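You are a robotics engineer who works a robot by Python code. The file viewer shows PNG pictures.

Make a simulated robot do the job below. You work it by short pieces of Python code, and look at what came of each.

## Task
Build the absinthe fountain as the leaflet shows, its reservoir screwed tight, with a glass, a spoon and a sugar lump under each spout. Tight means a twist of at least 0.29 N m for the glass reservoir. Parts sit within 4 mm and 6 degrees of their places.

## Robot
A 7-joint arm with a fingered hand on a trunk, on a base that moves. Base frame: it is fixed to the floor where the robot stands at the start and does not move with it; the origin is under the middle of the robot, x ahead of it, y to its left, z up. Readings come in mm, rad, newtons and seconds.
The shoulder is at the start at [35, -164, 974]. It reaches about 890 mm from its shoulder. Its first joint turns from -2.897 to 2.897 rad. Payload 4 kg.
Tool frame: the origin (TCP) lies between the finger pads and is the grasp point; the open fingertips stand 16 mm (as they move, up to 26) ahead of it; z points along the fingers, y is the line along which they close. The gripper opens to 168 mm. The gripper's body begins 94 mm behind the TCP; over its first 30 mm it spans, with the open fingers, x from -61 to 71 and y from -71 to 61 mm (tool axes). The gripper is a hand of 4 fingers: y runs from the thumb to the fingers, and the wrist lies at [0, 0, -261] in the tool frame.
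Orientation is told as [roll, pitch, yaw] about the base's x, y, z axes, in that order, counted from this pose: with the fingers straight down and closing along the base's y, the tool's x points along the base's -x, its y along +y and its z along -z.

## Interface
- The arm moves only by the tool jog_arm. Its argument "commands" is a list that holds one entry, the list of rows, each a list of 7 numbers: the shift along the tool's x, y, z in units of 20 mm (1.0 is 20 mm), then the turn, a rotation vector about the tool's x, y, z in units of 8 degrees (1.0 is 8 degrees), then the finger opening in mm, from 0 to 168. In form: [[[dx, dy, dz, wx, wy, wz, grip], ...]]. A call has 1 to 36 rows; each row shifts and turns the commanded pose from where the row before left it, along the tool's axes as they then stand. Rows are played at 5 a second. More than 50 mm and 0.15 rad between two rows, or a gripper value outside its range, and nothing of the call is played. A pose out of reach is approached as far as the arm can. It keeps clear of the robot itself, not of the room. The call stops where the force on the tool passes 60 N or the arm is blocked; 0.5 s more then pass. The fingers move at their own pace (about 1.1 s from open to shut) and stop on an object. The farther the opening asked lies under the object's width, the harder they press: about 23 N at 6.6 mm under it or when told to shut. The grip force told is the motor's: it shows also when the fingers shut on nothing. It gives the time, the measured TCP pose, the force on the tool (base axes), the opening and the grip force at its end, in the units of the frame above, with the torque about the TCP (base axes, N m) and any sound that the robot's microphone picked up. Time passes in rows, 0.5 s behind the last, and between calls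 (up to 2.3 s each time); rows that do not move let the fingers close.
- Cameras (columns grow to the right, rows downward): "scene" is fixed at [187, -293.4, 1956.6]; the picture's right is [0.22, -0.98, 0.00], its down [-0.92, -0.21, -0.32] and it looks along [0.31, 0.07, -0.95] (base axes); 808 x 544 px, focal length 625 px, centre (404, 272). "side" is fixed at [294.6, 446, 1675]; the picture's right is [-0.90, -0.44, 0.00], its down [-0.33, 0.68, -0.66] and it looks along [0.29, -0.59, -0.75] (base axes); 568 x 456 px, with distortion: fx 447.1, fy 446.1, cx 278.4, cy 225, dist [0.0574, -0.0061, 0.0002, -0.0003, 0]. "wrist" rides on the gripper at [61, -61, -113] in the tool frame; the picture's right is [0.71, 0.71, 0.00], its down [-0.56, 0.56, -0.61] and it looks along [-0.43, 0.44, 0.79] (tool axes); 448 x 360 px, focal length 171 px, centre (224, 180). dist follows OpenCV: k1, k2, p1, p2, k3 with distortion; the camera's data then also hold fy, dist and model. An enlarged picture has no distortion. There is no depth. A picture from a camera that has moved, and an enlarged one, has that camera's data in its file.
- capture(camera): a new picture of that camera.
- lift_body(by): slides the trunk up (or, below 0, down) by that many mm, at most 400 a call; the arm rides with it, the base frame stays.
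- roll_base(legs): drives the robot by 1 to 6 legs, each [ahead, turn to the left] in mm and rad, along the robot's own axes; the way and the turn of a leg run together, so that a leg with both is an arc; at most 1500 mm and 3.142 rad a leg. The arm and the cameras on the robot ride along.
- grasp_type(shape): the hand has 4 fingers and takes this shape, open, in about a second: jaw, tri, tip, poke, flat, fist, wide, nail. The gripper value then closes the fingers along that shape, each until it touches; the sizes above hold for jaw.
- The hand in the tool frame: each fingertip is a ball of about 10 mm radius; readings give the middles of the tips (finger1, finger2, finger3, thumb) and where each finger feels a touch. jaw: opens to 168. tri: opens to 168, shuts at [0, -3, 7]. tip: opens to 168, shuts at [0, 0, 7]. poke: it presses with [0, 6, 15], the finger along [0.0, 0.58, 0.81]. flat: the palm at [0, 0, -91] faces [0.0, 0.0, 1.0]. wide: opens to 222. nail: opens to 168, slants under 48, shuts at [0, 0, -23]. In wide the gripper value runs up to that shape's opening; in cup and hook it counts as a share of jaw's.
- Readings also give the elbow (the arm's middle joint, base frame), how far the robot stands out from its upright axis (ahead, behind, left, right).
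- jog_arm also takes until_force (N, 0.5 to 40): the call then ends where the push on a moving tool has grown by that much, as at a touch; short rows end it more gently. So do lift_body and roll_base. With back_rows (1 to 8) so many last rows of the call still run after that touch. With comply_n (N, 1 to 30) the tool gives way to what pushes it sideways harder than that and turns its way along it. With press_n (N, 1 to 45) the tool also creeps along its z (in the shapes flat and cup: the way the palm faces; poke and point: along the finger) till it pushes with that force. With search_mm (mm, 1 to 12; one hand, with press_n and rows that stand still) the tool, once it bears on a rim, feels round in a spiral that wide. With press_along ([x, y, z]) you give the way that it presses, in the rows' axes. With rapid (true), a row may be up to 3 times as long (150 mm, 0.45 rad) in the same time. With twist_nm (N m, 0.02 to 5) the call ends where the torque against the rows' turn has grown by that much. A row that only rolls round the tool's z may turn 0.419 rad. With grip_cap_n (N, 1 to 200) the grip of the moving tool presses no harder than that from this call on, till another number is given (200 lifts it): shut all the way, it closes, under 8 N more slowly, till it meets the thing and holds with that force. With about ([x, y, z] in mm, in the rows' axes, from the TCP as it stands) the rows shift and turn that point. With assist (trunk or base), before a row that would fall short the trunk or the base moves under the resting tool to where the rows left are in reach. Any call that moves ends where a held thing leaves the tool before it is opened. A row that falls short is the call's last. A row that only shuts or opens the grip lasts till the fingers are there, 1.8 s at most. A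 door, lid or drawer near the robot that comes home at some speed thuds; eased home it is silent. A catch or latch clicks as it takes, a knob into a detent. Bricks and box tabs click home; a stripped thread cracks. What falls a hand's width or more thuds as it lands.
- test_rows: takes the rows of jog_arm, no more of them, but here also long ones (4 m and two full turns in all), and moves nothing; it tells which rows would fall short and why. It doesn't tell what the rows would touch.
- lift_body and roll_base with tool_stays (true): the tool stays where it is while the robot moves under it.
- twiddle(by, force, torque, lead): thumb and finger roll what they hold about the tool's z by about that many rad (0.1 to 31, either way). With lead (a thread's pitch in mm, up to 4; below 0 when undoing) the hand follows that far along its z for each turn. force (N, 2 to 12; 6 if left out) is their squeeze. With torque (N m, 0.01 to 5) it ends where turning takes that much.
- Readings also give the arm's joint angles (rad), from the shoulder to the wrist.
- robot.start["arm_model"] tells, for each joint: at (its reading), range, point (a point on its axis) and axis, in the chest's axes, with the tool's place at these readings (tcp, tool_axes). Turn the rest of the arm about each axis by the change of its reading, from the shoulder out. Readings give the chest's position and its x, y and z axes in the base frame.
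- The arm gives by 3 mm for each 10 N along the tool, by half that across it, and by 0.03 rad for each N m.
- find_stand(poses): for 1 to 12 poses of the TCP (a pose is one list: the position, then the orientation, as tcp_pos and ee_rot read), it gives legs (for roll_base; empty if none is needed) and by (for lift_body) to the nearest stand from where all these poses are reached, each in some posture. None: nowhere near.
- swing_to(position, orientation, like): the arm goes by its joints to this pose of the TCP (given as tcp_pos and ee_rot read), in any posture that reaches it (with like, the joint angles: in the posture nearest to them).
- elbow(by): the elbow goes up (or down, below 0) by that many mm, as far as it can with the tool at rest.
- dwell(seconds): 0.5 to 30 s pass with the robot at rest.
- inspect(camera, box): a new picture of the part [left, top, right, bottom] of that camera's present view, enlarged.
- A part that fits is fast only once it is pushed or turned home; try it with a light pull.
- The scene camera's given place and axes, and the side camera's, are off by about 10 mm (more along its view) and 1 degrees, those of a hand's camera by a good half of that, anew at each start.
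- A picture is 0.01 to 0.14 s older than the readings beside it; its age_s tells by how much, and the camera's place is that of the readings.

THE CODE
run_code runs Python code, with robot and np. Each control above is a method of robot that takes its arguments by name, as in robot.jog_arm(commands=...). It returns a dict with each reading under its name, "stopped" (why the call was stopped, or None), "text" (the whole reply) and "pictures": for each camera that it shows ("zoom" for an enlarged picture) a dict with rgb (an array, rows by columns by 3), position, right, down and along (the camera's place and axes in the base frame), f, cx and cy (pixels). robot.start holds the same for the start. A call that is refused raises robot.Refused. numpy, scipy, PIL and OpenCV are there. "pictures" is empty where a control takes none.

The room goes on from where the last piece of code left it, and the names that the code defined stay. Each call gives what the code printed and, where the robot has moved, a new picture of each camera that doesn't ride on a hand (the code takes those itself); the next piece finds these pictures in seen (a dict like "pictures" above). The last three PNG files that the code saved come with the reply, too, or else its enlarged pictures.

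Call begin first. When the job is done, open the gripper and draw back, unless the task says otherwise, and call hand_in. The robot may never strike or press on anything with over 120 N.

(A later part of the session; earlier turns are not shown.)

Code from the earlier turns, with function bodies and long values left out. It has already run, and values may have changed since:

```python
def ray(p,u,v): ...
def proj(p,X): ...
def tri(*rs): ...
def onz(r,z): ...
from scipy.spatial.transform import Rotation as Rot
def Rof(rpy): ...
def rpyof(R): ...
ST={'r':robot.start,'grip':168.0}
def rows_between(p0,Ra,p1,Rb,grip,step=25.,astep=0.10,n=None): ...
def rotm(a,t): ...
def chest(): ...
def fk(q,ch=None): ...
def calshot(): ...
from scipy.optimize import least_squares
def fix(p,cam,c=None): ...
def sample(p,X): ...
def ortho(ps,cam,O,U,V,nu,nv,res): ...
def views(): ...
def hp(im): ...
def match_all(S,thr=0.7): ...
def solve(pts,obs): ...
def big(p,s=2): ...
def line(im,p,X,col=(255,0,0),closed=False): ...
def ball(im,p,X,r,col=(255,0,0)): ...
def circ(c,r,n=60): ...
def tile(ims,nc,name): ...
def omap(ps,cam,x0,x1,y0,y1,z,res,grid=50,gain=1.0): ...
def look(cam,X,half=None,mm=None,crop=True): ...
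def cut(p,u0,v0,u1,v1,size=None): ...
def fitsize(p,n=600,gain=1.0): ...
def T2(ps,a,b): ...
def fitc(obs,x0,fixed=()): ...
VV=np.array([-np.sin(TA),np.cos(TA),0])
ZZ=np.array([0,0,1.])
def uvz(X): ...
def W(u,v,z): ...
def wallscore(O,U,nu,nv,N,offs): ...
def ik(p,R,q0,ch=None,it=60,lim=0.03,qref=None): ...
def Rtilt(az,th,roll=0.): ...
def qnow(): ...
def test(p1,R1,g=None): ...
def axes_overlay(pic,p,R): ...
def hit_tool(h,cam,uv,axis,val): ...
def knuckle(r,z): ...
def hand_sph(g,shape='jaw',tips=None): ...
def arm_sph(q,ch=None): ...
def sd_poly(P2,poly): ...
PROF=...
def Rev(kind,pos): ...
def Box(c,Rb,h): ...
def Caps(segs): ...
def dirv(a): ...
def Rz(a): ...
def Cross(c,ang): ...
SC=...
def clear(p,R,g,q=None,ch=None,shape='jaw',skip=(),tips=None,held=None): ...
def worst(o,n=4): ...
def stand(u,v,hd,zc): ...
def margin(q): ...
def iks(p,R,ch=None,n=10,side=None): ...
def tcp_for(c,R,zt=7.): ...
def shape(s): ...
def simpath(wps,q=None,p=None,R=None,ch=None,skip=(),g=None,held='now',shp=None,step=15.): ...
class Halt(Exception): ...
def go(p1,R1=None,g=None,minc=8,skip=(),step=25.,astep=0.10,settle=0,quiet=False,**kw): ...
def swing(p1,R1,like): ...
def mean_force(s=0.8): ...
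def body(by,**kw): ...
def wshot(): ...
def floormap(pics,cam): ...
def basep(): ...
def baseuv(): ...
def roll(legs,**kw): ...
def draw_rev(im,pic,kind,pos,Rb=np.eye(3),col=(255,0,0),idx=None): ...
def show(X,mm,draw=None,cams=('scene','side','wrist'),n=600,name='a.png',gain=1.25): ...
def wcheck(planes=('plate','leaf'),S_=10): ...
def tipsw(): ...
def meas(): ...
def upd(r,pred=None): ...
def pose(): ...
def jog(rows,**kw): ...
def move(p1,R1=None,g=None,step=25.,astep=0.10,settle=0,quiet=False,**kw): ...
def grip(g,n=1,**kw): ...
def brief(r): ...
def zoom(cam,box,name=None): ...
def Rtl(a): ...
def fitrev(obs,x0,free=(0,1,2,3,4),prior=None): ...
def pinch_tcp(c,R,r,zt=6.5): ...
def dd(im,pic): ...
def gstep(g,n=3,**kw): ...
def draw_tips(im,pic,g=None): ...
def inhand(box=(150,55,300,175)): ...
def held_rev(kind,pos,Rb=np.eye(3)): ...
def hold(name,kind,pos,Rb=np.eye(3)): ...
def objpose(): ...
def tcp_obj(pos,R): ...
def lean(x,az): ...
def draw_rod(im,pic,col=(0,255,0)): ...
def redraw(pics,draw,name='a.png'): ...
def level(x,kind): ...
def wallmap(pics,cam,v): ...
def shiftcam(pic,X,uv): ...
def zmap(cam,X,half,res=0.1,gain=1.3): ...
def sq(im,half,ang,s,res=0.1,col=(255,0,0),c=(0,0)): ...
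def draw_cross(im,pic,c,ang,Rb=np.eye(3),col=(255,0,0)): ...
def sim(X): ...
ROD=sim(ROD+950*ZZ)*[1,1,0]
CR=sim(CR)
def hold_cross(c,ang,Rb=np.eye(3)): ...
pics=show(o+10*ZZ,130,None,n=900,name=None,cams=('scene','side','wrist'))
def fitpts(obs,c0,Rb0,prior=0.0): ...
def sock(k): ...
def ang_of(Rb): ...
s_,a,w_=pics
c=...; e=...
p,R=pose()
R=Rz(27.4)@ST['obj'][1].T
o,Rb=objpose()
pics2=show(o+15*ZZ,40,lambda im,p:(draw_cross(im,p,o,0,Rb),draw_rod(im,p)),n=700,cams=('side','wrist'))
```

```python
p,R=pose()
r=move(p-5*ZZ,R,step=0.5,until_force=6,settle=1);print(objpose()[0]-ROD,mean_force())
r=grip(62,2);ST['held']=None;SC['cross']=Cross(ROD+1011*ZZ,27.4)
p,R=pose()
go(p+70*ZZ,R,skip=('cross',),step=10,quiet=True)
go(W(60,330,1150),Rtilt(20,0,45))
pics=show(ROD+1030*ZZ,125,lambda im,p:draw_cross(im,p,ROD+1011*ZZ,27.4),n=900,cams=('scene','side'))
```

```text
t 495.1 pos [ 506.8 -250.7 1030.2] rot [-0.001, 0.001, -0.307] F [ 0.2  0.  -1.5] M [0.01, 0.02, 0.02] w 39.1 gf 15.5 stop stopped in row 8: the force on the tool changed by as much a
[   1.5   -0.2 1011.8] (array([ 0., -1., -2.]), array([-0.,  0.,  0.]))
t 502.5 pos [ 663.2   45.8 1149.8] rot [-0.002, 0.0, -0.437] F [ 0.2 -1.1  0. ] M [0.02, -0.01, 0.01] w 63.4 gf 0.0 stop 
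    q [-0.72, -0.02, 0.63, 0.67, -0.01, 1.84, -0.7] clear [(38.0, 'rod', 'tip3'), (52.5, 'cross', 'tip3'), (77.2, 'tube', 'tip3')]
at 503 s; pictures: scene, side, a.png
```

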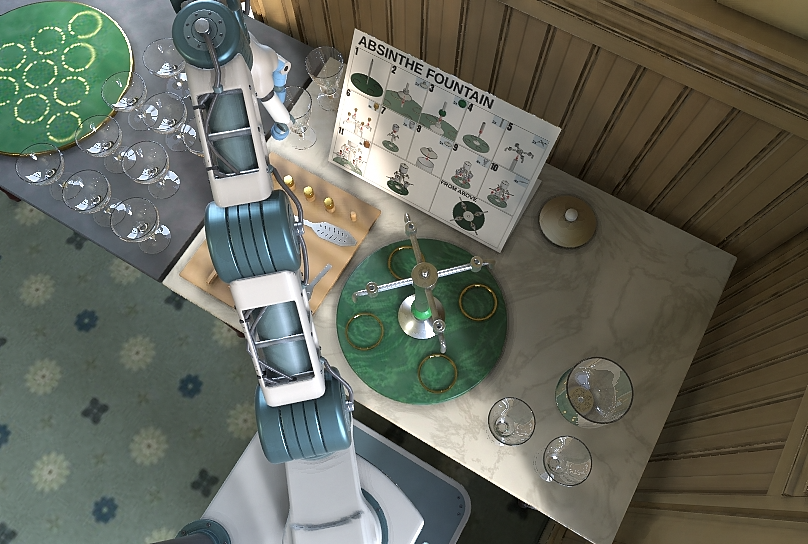

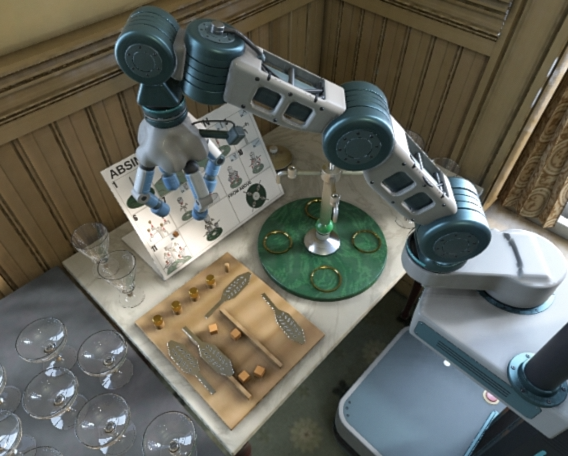

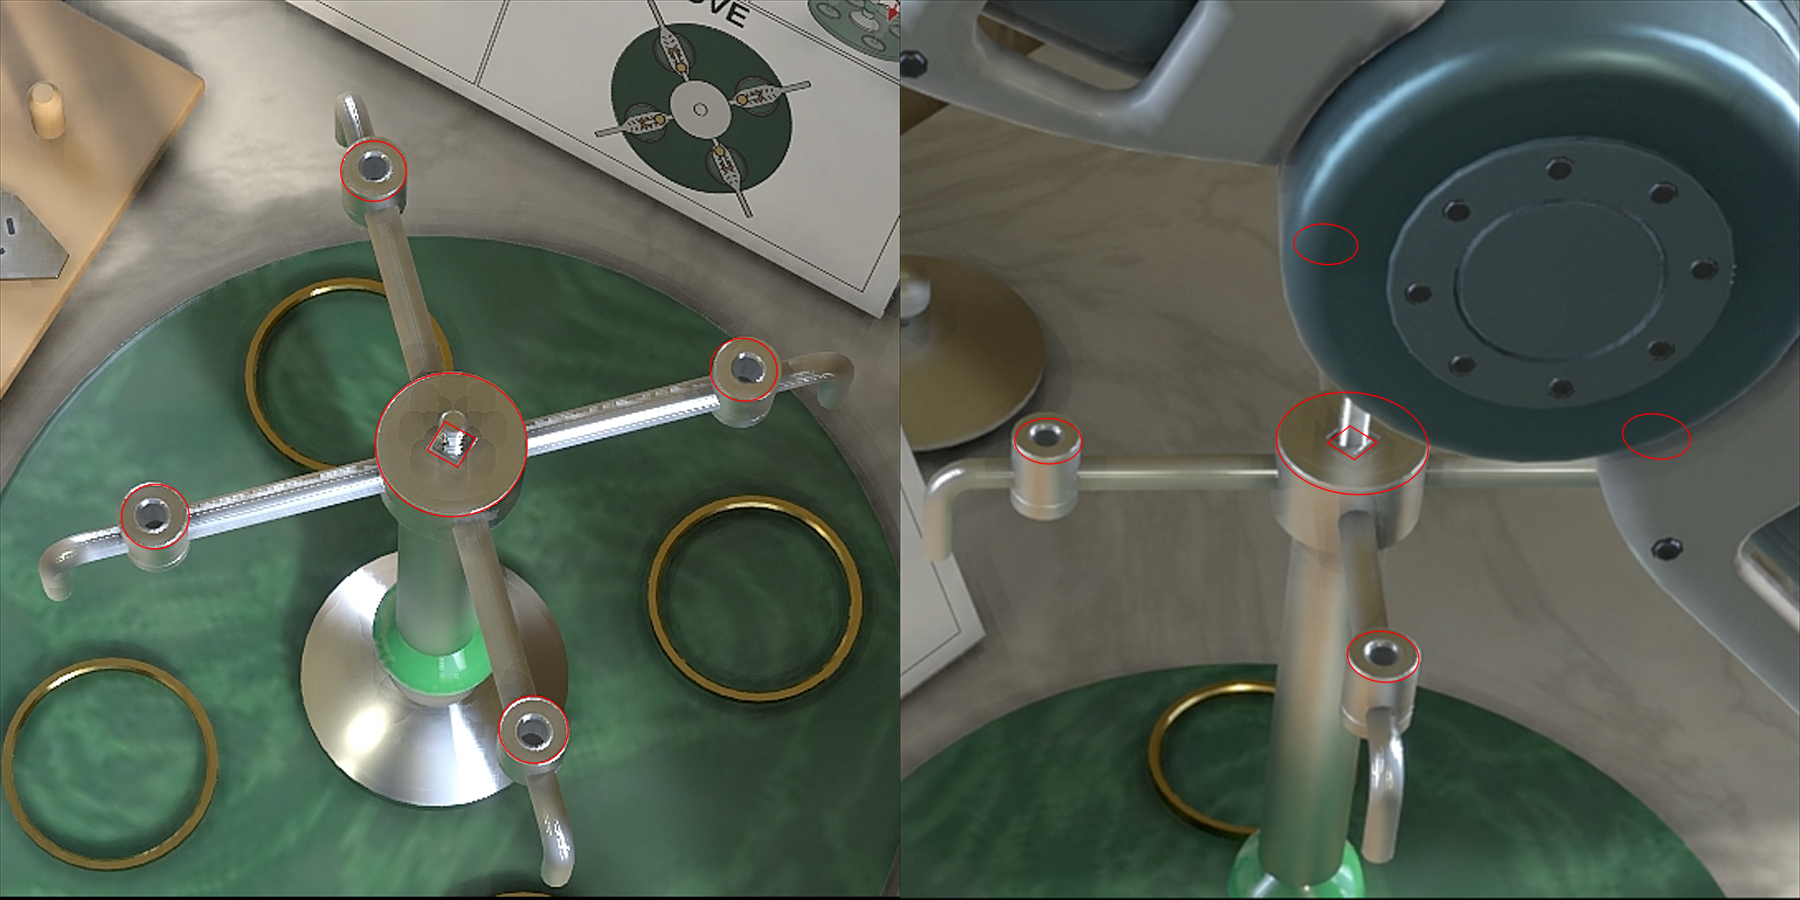

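```python
s_,a=pics
c,Rb,e=fitpts([(s_,sock(0),(374,165)),(s_,sock(1),(153,515)),(s_,sock(2),(534,731)),(s_,sock(3),(747,367)),(a,sock(0),(147,435)),(a,sock(1),(482,652))],ROD+1011*ZZ,Rz(27.4))
print(c-ROD,ang_of(Rb),np.degrees(Rb[:2,2]),e,T2(pics,(374,165),(147,435)),T2(pics,(153,515),(482,652)))
SOCK=[onz(ray(s_,*uv),1035.3) for uv in[(374,165),(153,515),(534,731),(747,367)]];print(np.array(SOCK)-ROD)
def carry(z=1215,az=None,d=340):
    b,h=basep();go(b+dirv(h)*d+z*ZZ,Rtilt(h if az is None else az,5,45),quiet=True)
def drive_to(u,v,hd=-17.6):
    u0,v0,h0=baseuv();dv=v-v0
    if abs(dv)<8: roll([(0,hd-h0)]) if abs(hd-h0)>2 else None
    elif abs(dv)<=170:
        ub=min(u0,u-abs(dv)/np.tan(np.radians(33)))
        if ub<u0-5: roll([(ub-u0,0)])
        u0,v0,h0=baseuv();al=np.degrees(np.arctan2(v-v0,u-u0))
        roll([(0,al-17.6-h0),(np.hypot(v-v0,u-u0),0),(0,hd+17.6-al)]);return
    else:
        if u0>-600: roll([(-600-u0,0)])
        roll([(0,72.4-basep()[1])]);roll([(v-baseuv()[1],0)]);roll([(0,-17.6-basep()[1])])
    if abs(u-baseuv()[0])>5: roll([(u-baseuv()[0],0)])
    if abs(hd-basep()[1])>2: roll([(0,hd-basep()[1])])
carry()
drive_to(-455,50)
```

```text
[   0.4    0.1 1012.6] 27.315394487244276 [-0.4 -0.3] 0.33 (array([ 582.6, -212. , 1036.7]), 0.23) (array([ 468.3, -175.6, 1036.4]), 0.3)
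[[  76.4   39.  1035.3]
 [ -38.7   75.5 1035.3]
 [ -75.4  -39.  1035.3]
 [  39.5  -75.6 1035.3]]
t 508.5 pos [ 188.5 -234.4 1214.8] rot [0.066, -0.067, -1.104] F [ 0.   0.2 -0.3] M [-0.02, 0.07, -0.02] w 63.4 gf 0.1 stop 
    base (np.float64(-645.6), np.float64(-76.9), np.float64(-17.7)) out [401.0, 255.0, 267.0, 267.0]
t 513.6 pos [ 407.3 -170.2 1215.1] rot [0.063, -0.068, -1.105] F [-0.3  0.  -0.1] M [0.0, -0.01, 0.04] w 63.4 gf 0.0 stop 
    base (np.float64(-451.1), np.float64(48.4), np.float64(-18.0)) out [400.0, 257.0, 267.0, 267.0]
at 514 s; pictures: scene, side
```

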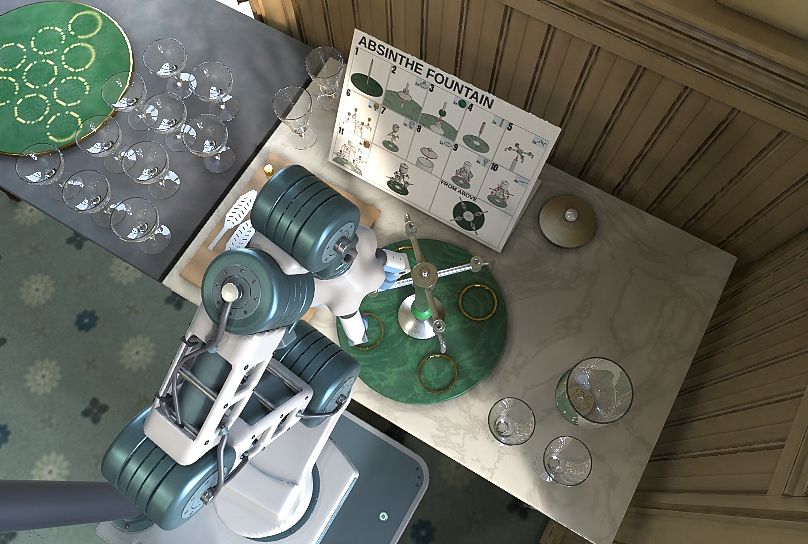

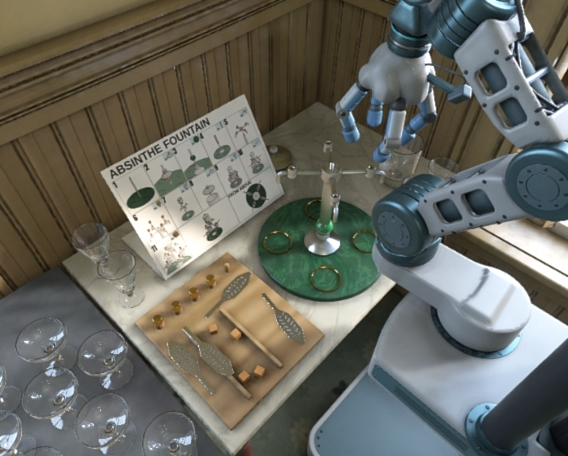

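```python
SOCK=[onz(ray(s_,*uv),1036.4) for uv in[(374,165),(153,515),(534,731),(747,367)]]
SC['cross']=Cross(ROD+1012*ZZ,27.35)
RK=Rtilt(-17.6,0,45)
def pick_key(i):
    K=SC['key%d'%i].pos.copy();sk=('key%d'%i,'sock%d'%i)
    go(K*[1,1,0]+1110*ZZ,RK,g=34,quiet=True)
    go(tcp_for(K+45*ZZ,RK),RK,quiet=True)
    go(tcp_for(K+10*ZZ,RK),RK,step=5,skip=sk,until_force=2.5,settle=1,minc=4)
    return K
K=pick_key(3)
pics=show(K+10*ZZ,35,lambda im,p:(draw_rev(im,p,'key',K),draw_tips(im,p)),cams=('side','wrist'),n=700)
```

```text
t 523.1 pos [696.6 -14.8 803.4] rot [0.002, 0.002, -1.095] F [-0.3  0.7 -0.2] M [0.02, 0.04, 0.0] w 32.9 gf 0.1 stop 
    q [-1.05, 0.83, 0.82, 1.62, -0.0, 0.7, -0.58] clear [(13.1, 'key2', 'tip1'), (15.8, 'tray', 'tip0'), (17.3, 'sock2', 'tip1')]
at 523 s; pictures: scene, side, a.png
```

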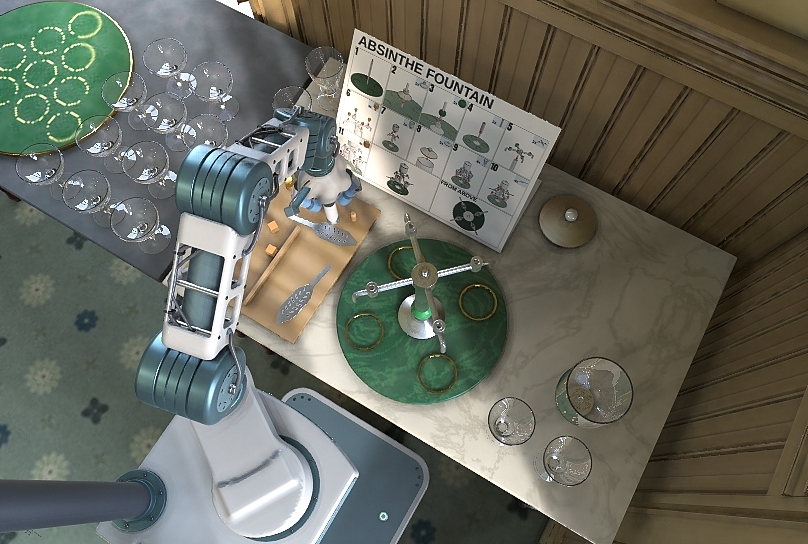

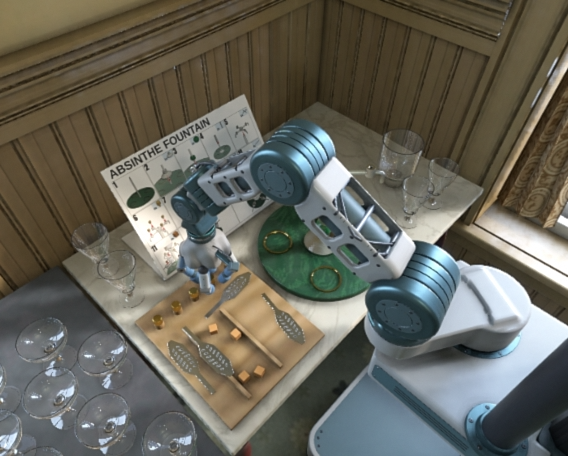

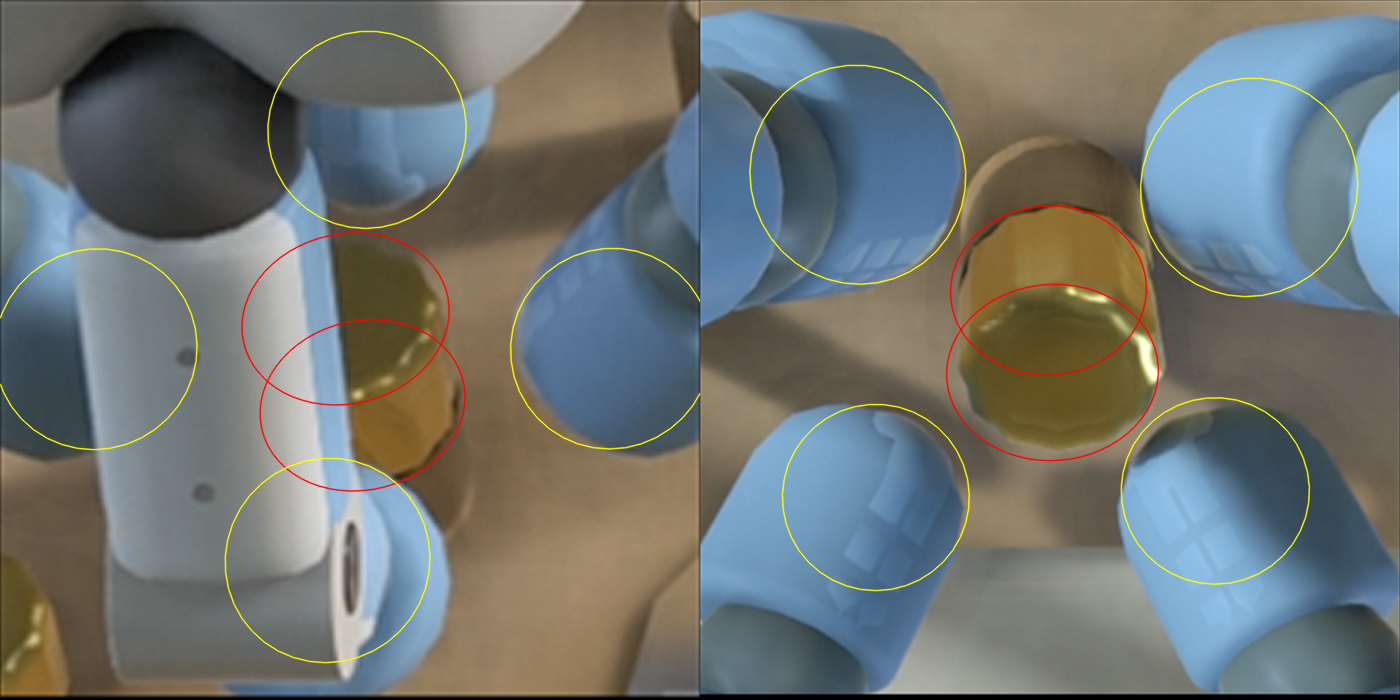

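```python
K=K+VV*0.7
go(tcp_for(K+9*ZZ,RK),RK,step=2,skip=('key3','sock3'),minc=4,quiet=True)
gstep(26,2,grip_cap_n=5);gstep(0,4,grip_cap_n=10)
PROF['keyp']=[(0,-13),(3.7,-13),(3.7,0),(10,0),(10,15),(0,15)]
hold('key3','keyp',K)
p,R=pose()
r=move(p+25*ZZ,R,step=3,until_force=6);print(r['fingertips'])
o,Rb=objpose()
pics=show(o,35,lambda im,p:(draw_rev(im,p,'keyp',o,Rb)),cams=('side','wrist'),n=700,name='b.png')
go(p*[1,1,0]+1110*ZZ,R,quiet=True)
RP=Rtilt(27.4,0,45)
go(tcp_obj(SOCK[3]+50*ZZ,RP),RP)
go(tcp_obj(SOCK[3]+20*ZZ,RP),RP,step=8,settle=2,minc=3)
o,Rb=objpose()
def draw_sock(im,pic,X,col=(0,255,0)):
    line(im,pic,circ(X,4),col);line(im,pic,circ(X,9.5),col);line(im,pic,np.array([X,X+45*ZZ]),col)
pics=show(o-8*ZZ,30,lambda im,p:(draw_rev(im,p,'keyp',o,Rb),draw_sock(im,p,SOCK[3])),cams=('side','wrist'),n=700)
```

```text
26 w 25.4 gf 0.0 F [0.0, 0.4, -0.7] tips [[21.8, -0.1, 6.7], [0.4, 22.0, 5.7], [-22.8, 0.2, 5.9], [-0.2, -22.0, 6.6]] touch None
0 w 15.9 gf 10.5 F [-0.8, -0.2, 0.5] tips [[17.2, -0.9, 5.5], [-0.1, 17.2, 5.9], [-15.9, 1.0, 6.2], [-0.2, -16.2, 6.2]] touch [[9.9, 0.7, 5.9], [0.2, 10.6, 6.4], [-10.2, -0.6, 6.1], [0.5, -9.5, 6.0]]
t 528.2 pos [696.6 -14.2 827.7] rot [0.002, 0.002, -1.095] F [ 1.  -0.4 -0.6] M [0.02, -0.01, -0.01] w 15.9 gf 10.2 stop 
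[[17.2, -0.9, 5.5], [-0.1, 17.2, 5.9], [-15.9, 1.0, 6.2], [-0.2, -16.2, 6.2]]
t 535.4 pos [ 545.9 -326.  1100.8] rot [-0.004, 0.002, -0.313] F [-0.3 -0.3  0. ] M [-0.02, 0.01, 0.01] w 15.9 gf 10.4 stop 
    q [-0.6, 1.15, 0.19, 1.49, 0.03, 1.46, -2.15] clear [(36.0, 'cross', 'held'), (55.8, 'rod', 'tip0'), (83.0, 'tube', 'held')]
t 536.7 pos [ 546.8 -327.8 1073.3] rot [0.003, 0.004, -0.305] F [-0.4  0.7 -1. ] M [-0.02, -0.01, 0.02] w 15.9 gf 9.9 stop 
    q [-0.61, 1.17, 0.22, 1.56, -0.0, 1.38, -2.14] clear [(6.2, 'cross', 'held'), (58.9, 'rod', 'tip1'), (72.6, 'tube', 'tip1')]
at 537 s; pictures: scene, side, b.png, a.png
```

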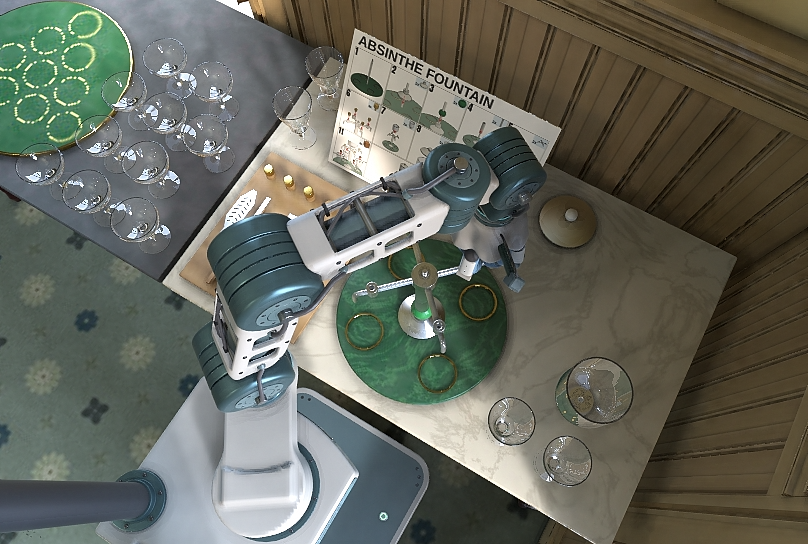

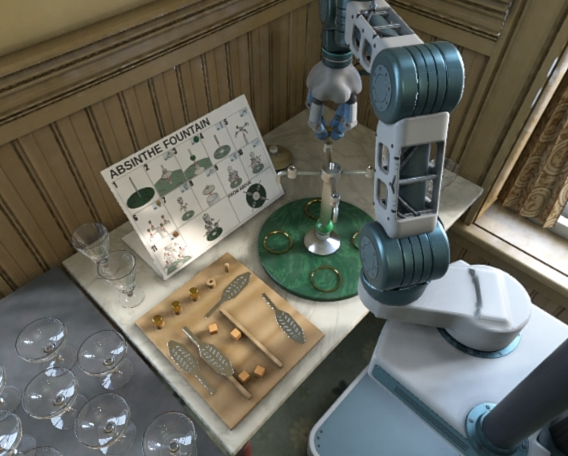

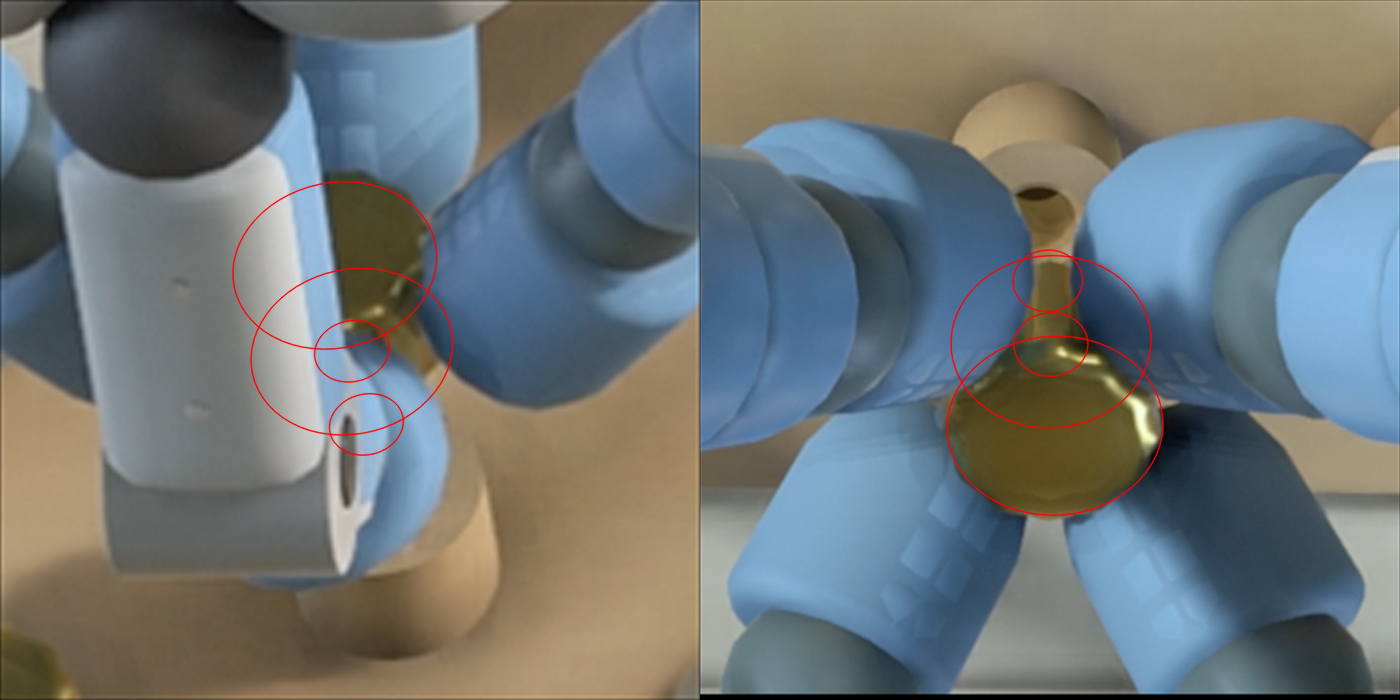

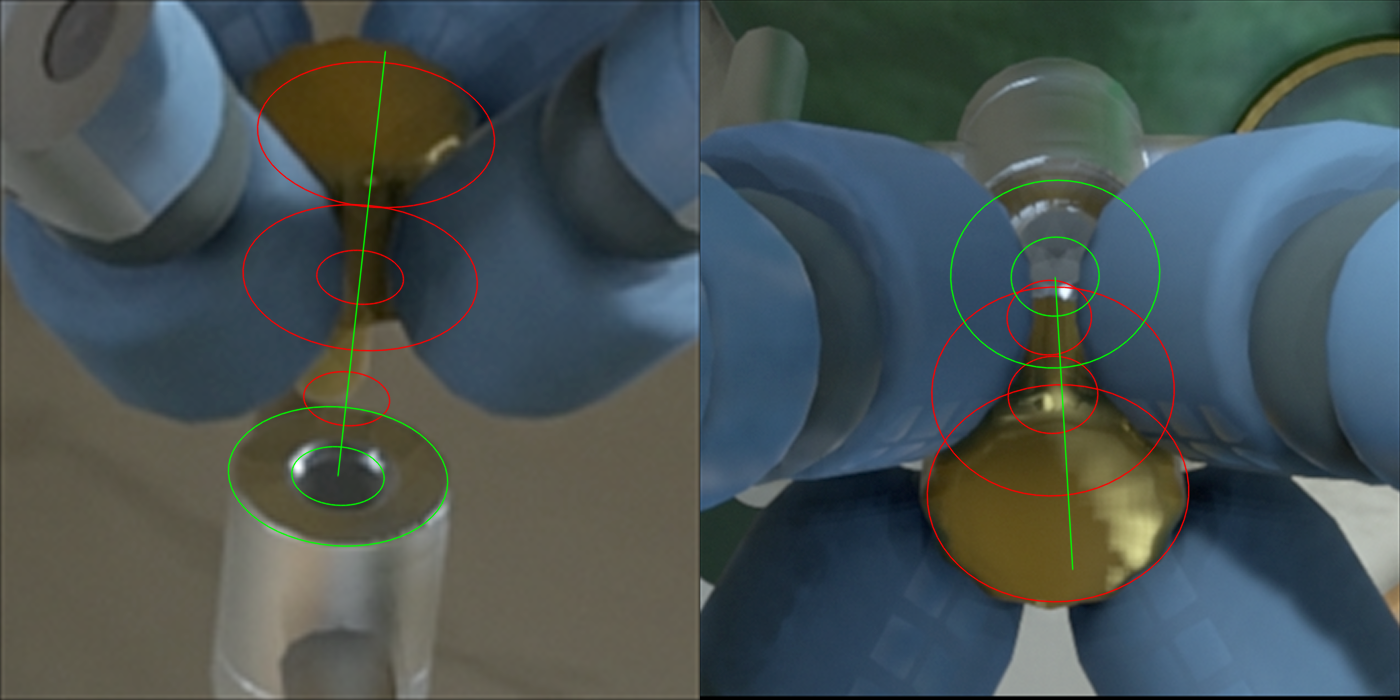

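```python
def jog(rows,**kw):
    p,R=pose()
    for w in rows:
        p=p+R@np.array(w[:3])*20;R=R@Rot.from_rotvec(np.radians(np.array(w[3:6])*8)).as_matrix()
    ST['grip']=rows[-1][6]
    r=robot.jog_arm(commands=[[[float(x) for x in w] for w in rows]],**kw)
    if not r['stopped'] and np.linalg.norm(np.array(r['tcp_pos'])-p)>2.3:
        r2=robot.dwell(seconds=0.6);r2['text']=r['text'];r=r2
    return upd(r,(p,R))
def nudge_est(d): ST['pe']=ST['pe']+np.array(d,float);ST['var']=0.05
print(pose()[0],meas()[0])
nudge_est(dirv(27.4)*1.2+2.8*ZZ)
go(tcp_obj(SOCK[3]+16*ZZ,RP),RP,step=3,settle=1,minc=0,skip=('cross',))
o,Rb=objpose()
pics=show(o-6*ZZ,30,lambda im,p:(draw_rev(im,p,'keyp',o,Rb),draw_sock(im,p,SOCK[3])),cams=('side','wrist'),n=700)
```

```text
[ 546.8 -327.8 1073.3] [ 547.1 -328.6 1074.2]
t 537.6 pos [ 546.4 -327.  1068.3] rot [0.001, 0.004, -0.305] F [-0.1  0.2 -0.9] M [-0.01, 0.02, 0.05] w 15.9 gf 9.7 stop 
    q [-0.61, 1.18, 0.22, 1.58, -0.0, 1.35, -2.14] clear [(57.7, 'rod', 'tip1'), (69.9, 'tube', 'tip1'), (163.0, 'table', 'link1')]
at 538 s; pictures: scene, side, a.png
```

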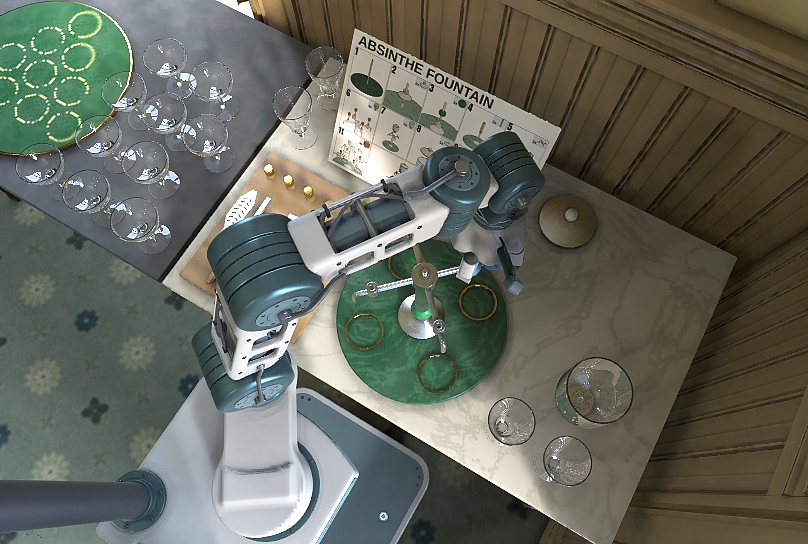

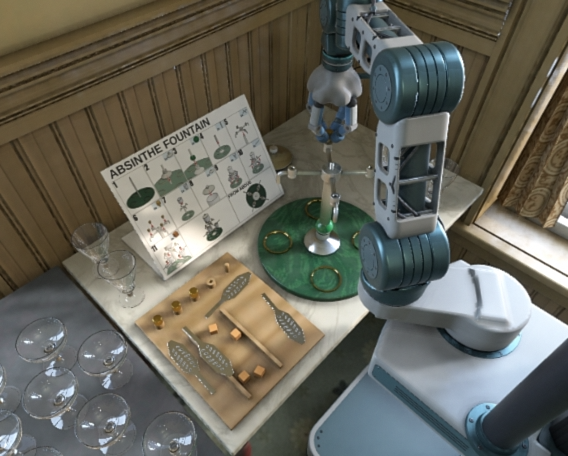

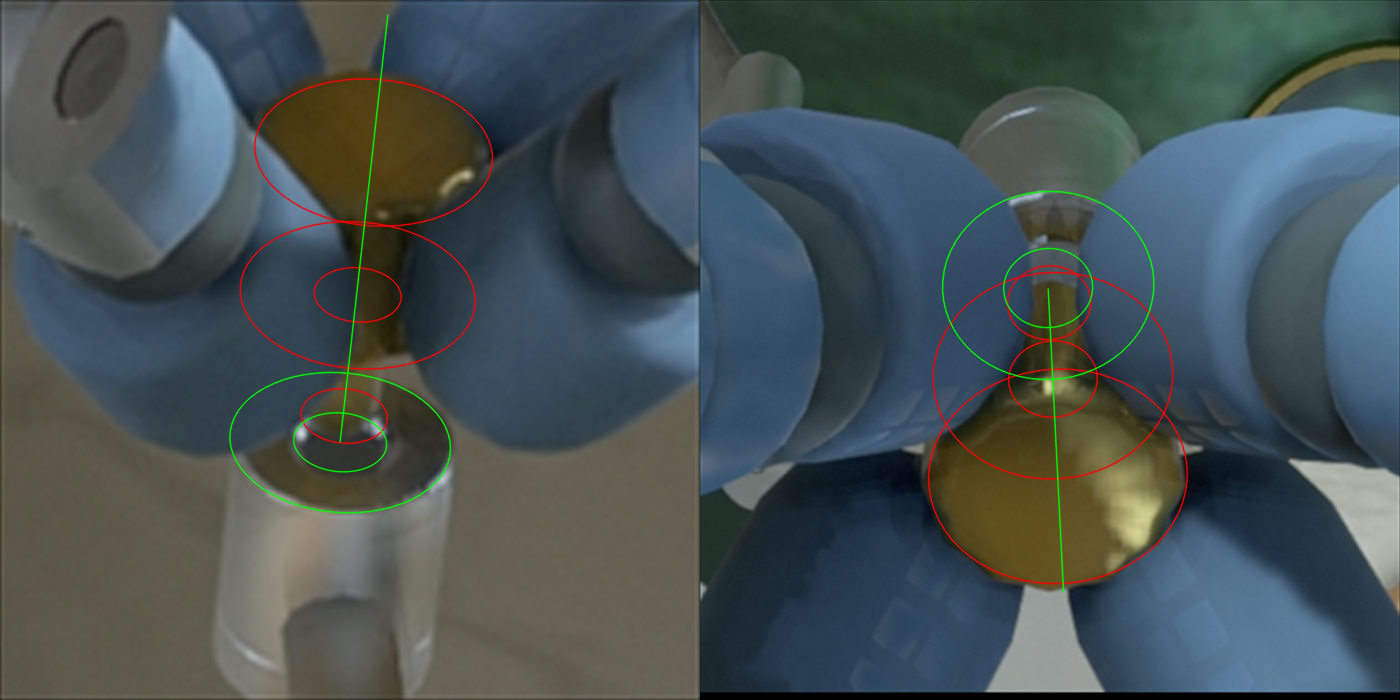

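```python
r=go(tcp_obj(SOCK[3]-4*ZZ,RP),RP,step=0.8,skip=('cross',),until_force=2.2)
o,Rb=objpose();print(o-SOCK[3],mean_force())
pics=show(SOCK[3]+5*ZZ,30,lambda im,p:(draw_rev(im,p,'keyp',o,Rb),draw_sock(im,p,SOCK[3])),cams=('side','wrist'),n=700)
```

```text
t 542.9 pos [ 546.4 -327.1 1048.2] rot [0.001, 0.004, -0.305] F [-0.4 -0.1  1.3] M [0.02, 0.02, 0.02] w 15.9 gf 9.8 stop 
    q [-0.62, 1.19, 0.24, 1.62, -0.0, 1.29, -2.15] clear [(52.9, 'rod', 'dist1'), (58.5, 'tube', 'tip1'), (163.1, 'table', 'link1')]
[-0.1 -0.1 -4.3] (array([0.6, 0.1, 0.4]), array([0.1, 0.1, 0. ]))
at 544 s; pictures: scene, side, a.png
```

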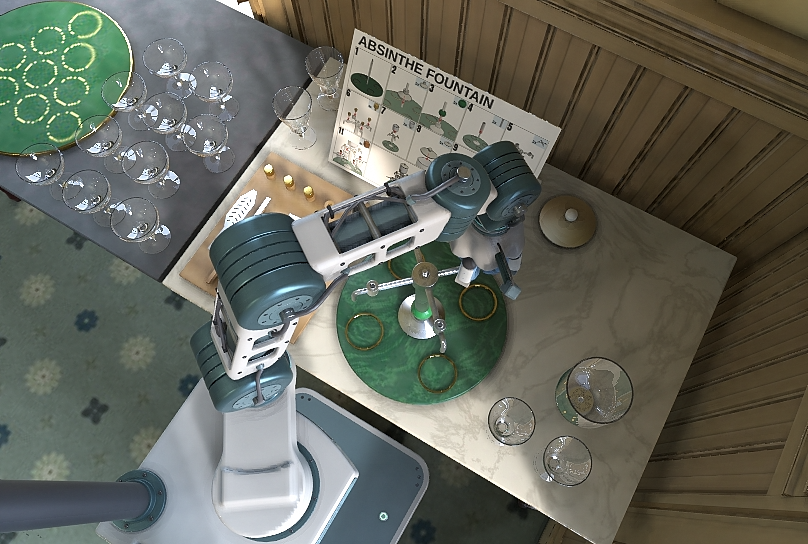

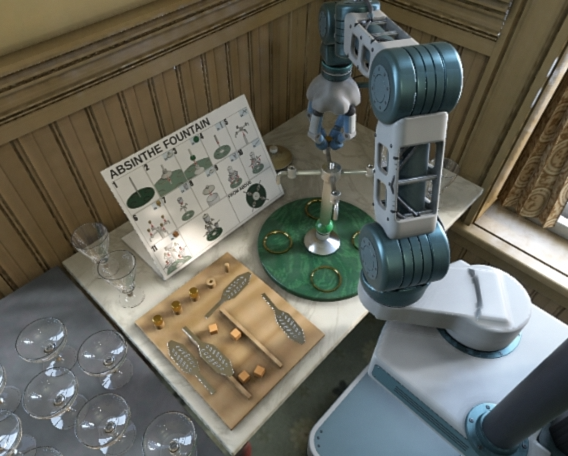

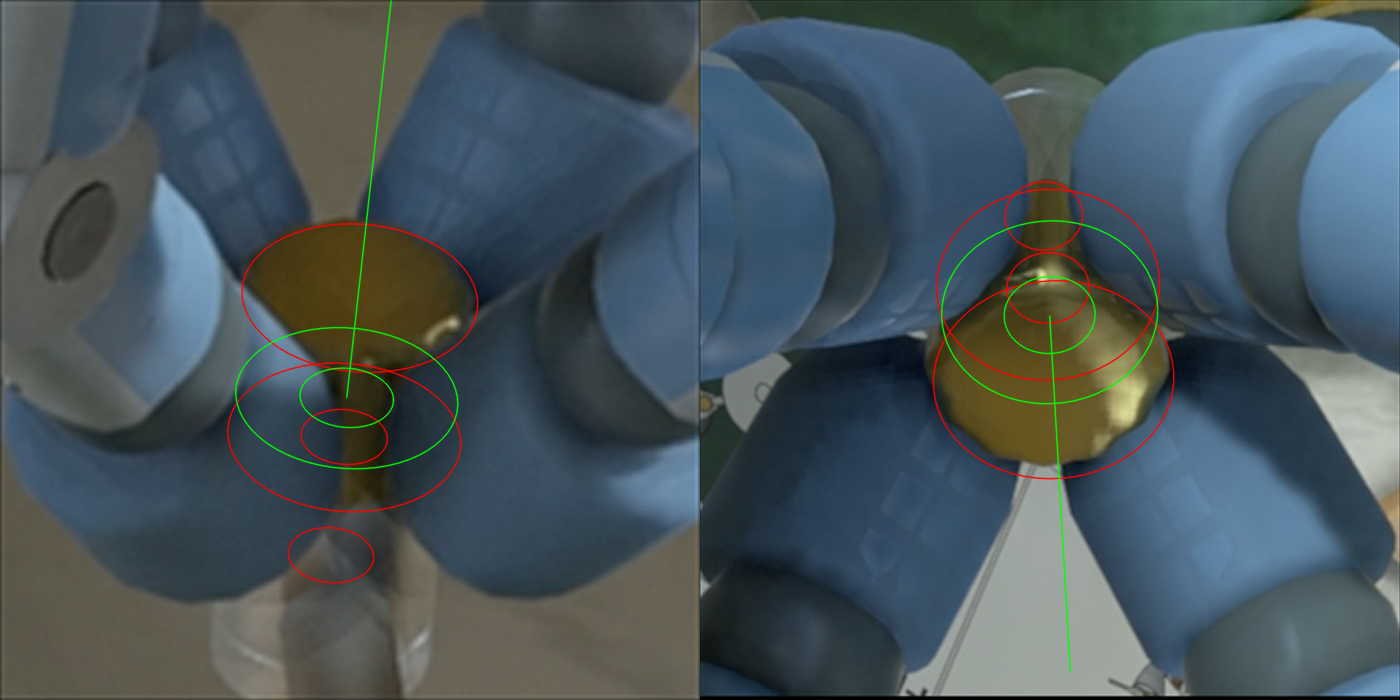

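```python
go(tcp_obj(SOCK[3]-0.3*ZZ,RP),RP,step=1,skip=('cross',),quiet=True)
r=grip(36,2);ST['held']=None;SC['key3']=Rev('key',SOCK[3])
p,R=pose()
go(p+60*ZZ,R,skip=('cross','key3'),step=10,quiet=True)
go(SC['key2'].pos*[1,1,0]+1130*ZZ,RK,g=34)
pics=show(ROD+1030*ZZ,125,lambda im,p:draw_cross(im,p,ROD+1012.6*ZZ,27.35),n=900,cams=('scene','side'))
```

```text
t 553.7 pos [ 713.3   31.6 1130.1] rot [0.001, -0.007, -1.095] F [-0.6 -0.2  0. ] M [0.01, 0.0, -0.02] w 34.7 gf 0.1 stop 
    q [-0.55, 0.06, 0.37, 1.15, -0.13, 1.62, -0.18] clear [(42.7, 'key3', 'tip3'), (57.1, 'rod', 'tip0'), (57.8, 'cross', 'tip3')]
at 554 s; pictures: scene, side, a.png
```

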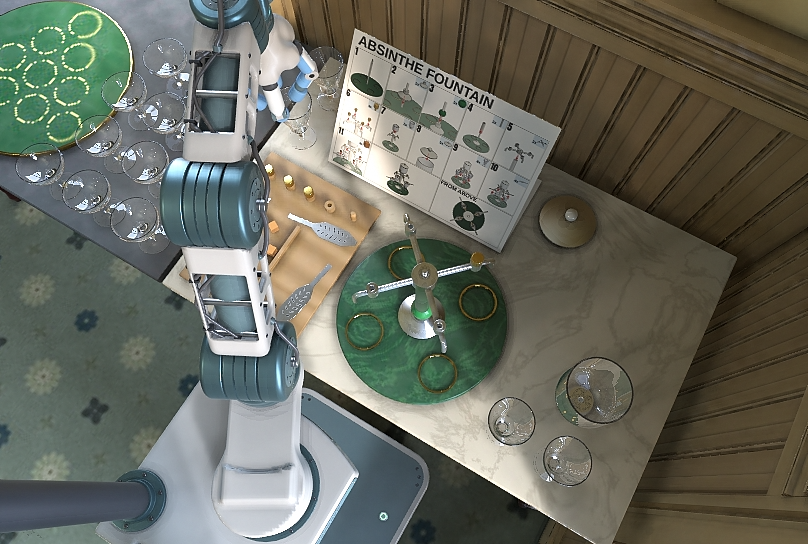

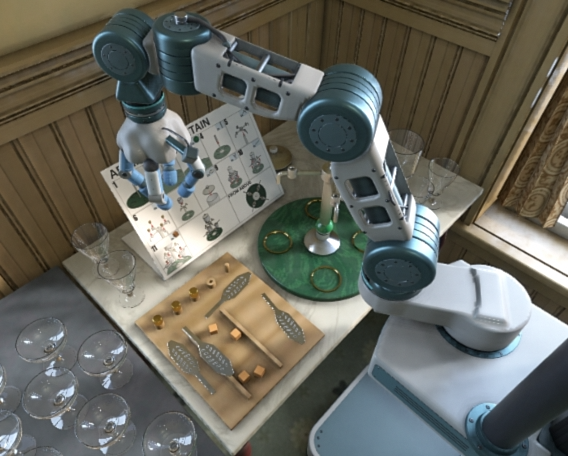

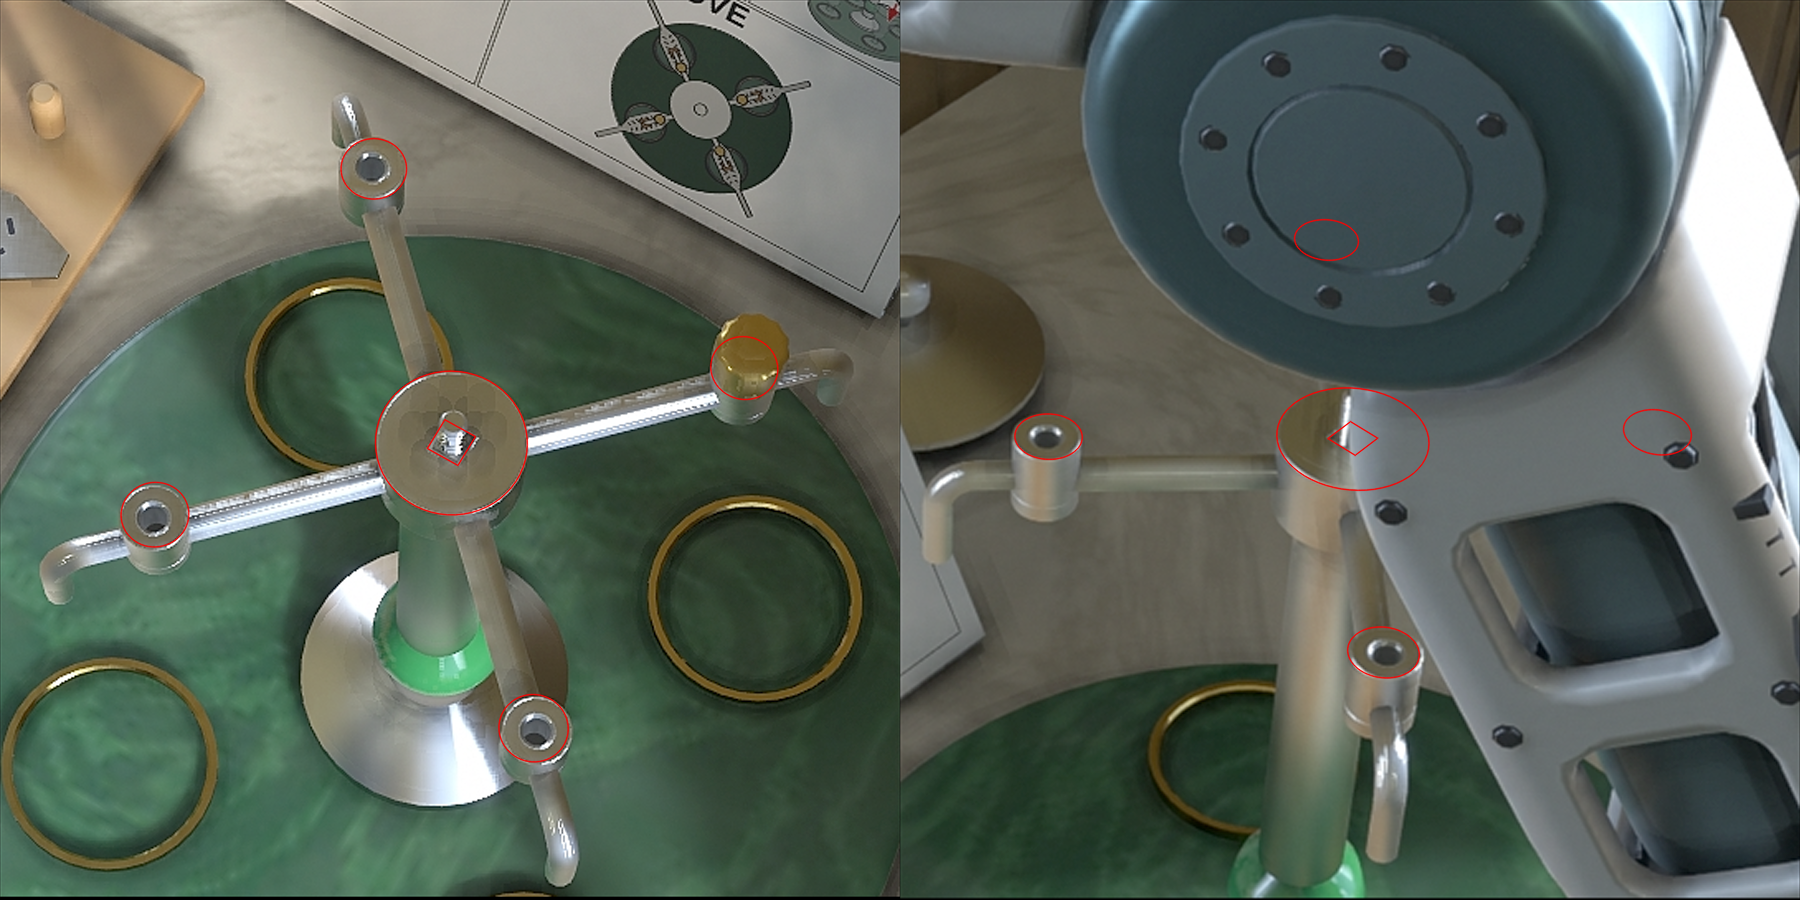

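```python
s_=pics[0]
for k,uv in((0,(372,166)),(1,(153,517)),(2,(537,731))): SOCK[k]=onz(ray(s_,*uv),1036.4)
def key_over(i,k):
    K=SC['key%d'%i].pos+VV*0.6;sk=('key%d'%i,'sock%d'%i)
    go(K*[1,1,0]+1110*ZZ,RK,g=34,quiet=True)
    go(tcp_for(K+45*ZZ,RK),RK,quiet=True,settle=1)
    r=go(tcp_for(K+9*ZZ,RK),RK,step=5,skip=sk,until_force=2.5,settle=1,minc=4)
    if r['stopped']: raise Halt('touch')
    b=show(K+10*ZZ,35,lambda im,p:(draw_rev(im,p,'key',K),draw_tips(im,p)),cams=('wrist',),n=500,name='b.png')
    gstep(26,2,grip_cap_n=5);r=gstep(0,4,grip_cap_n=10)
    hold('key%d'%i,'keyp',K)
    p,R=pose()
    r=move(p+25*ZZ,R,step=3,until_force=6)
    go(p*[1,1,0]+1115*ZZ,R,quiet=True)
    go(tcp_obj(SOCK[k]+55*ZZ,RP),RP,settle=2,quiet=True)
    go(tcp_obj(SOCK[k]+30*ZZ,RP),RP,step=8,settle=1,quiet=True)
    go(tcp_obj(SOCK[k]+17*ZZ,RP),RP,step=5,settle=2,minc=1)
    return key_look(k)
def key_look(k):
    o,Rb=objpose()
    return show(o-6*ZZ,30,lambda im,p:(draw_rev(im,p,'keyp',o,Rb),draw_sock(im,p,SOCK[k])),cams=('side','wrist'),n=700)
pics=key_over(2,1)
```

```text
t 559.2 pos [712.3  34.1 802.4] rot [-0.004, 0.003, -1.088] F [ 1.2 -0.2 -0.6] M [0.0, -0.01, -0.01] w 34.7 gf 0.0 stop 
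    q [-0.59, 0.1, 0.78, 1.7, -0.0, 0.66, -0.3] clear [(12.7, 'key1', 'tip1'), (14.8, 'tray', 'tip0'), (16.4, 'sock1', 'tip1')]
26 w 26.7 gf 0.1 F [0.9, -0.6, 0.7] tips [[20.5, 0.6, 6.5], [0.2, 20.8, 5.7], [-19.7, 0.7, 6.8], [-0.3, -21.4, 6.6]] touch None
0 w 16.6 gf 10.3 F [-1.4, -1.7, 0.1] tips [[16.2, 0.7, 6.2], [1.0, 16.1, 5.8], [-16.9, -0.5, 6.5], [-0.4, -15.9, 5.9]] touch [[8.7, -0.1, 6.3], [0.0, 9.9, 5.7], [-9.8, 0.6, 6.3], [0.2, -9.8, 7.1]]
t 565.4 pos [712.5  34.5 828.1] rot [-0.004, 0.003, -1.088] F [-0.6 -0.9 -1.2] M [0.0, 0.04, 0.03] w 16.3 gf 10.2 stop 
t 575.0 pos [ 467.3 -175.1 1069.9] rot [-0.005, 0.001, -0.315] F [-0.5  0.3 -0.3] M [0.0, -0.02, 0.02] w 16.2 gf 9.9 stop 
    q [-0.72, 1.14, -0.36, 2.18, 0.01, 1.32, -2.01] clear [(3.2, 'cross', 'held'), (57.8, 'rod', 'tip2'), (70.6, 'tube', 'tip2')]
at 575 s; pictures: scene, side, b.png, a.png
```

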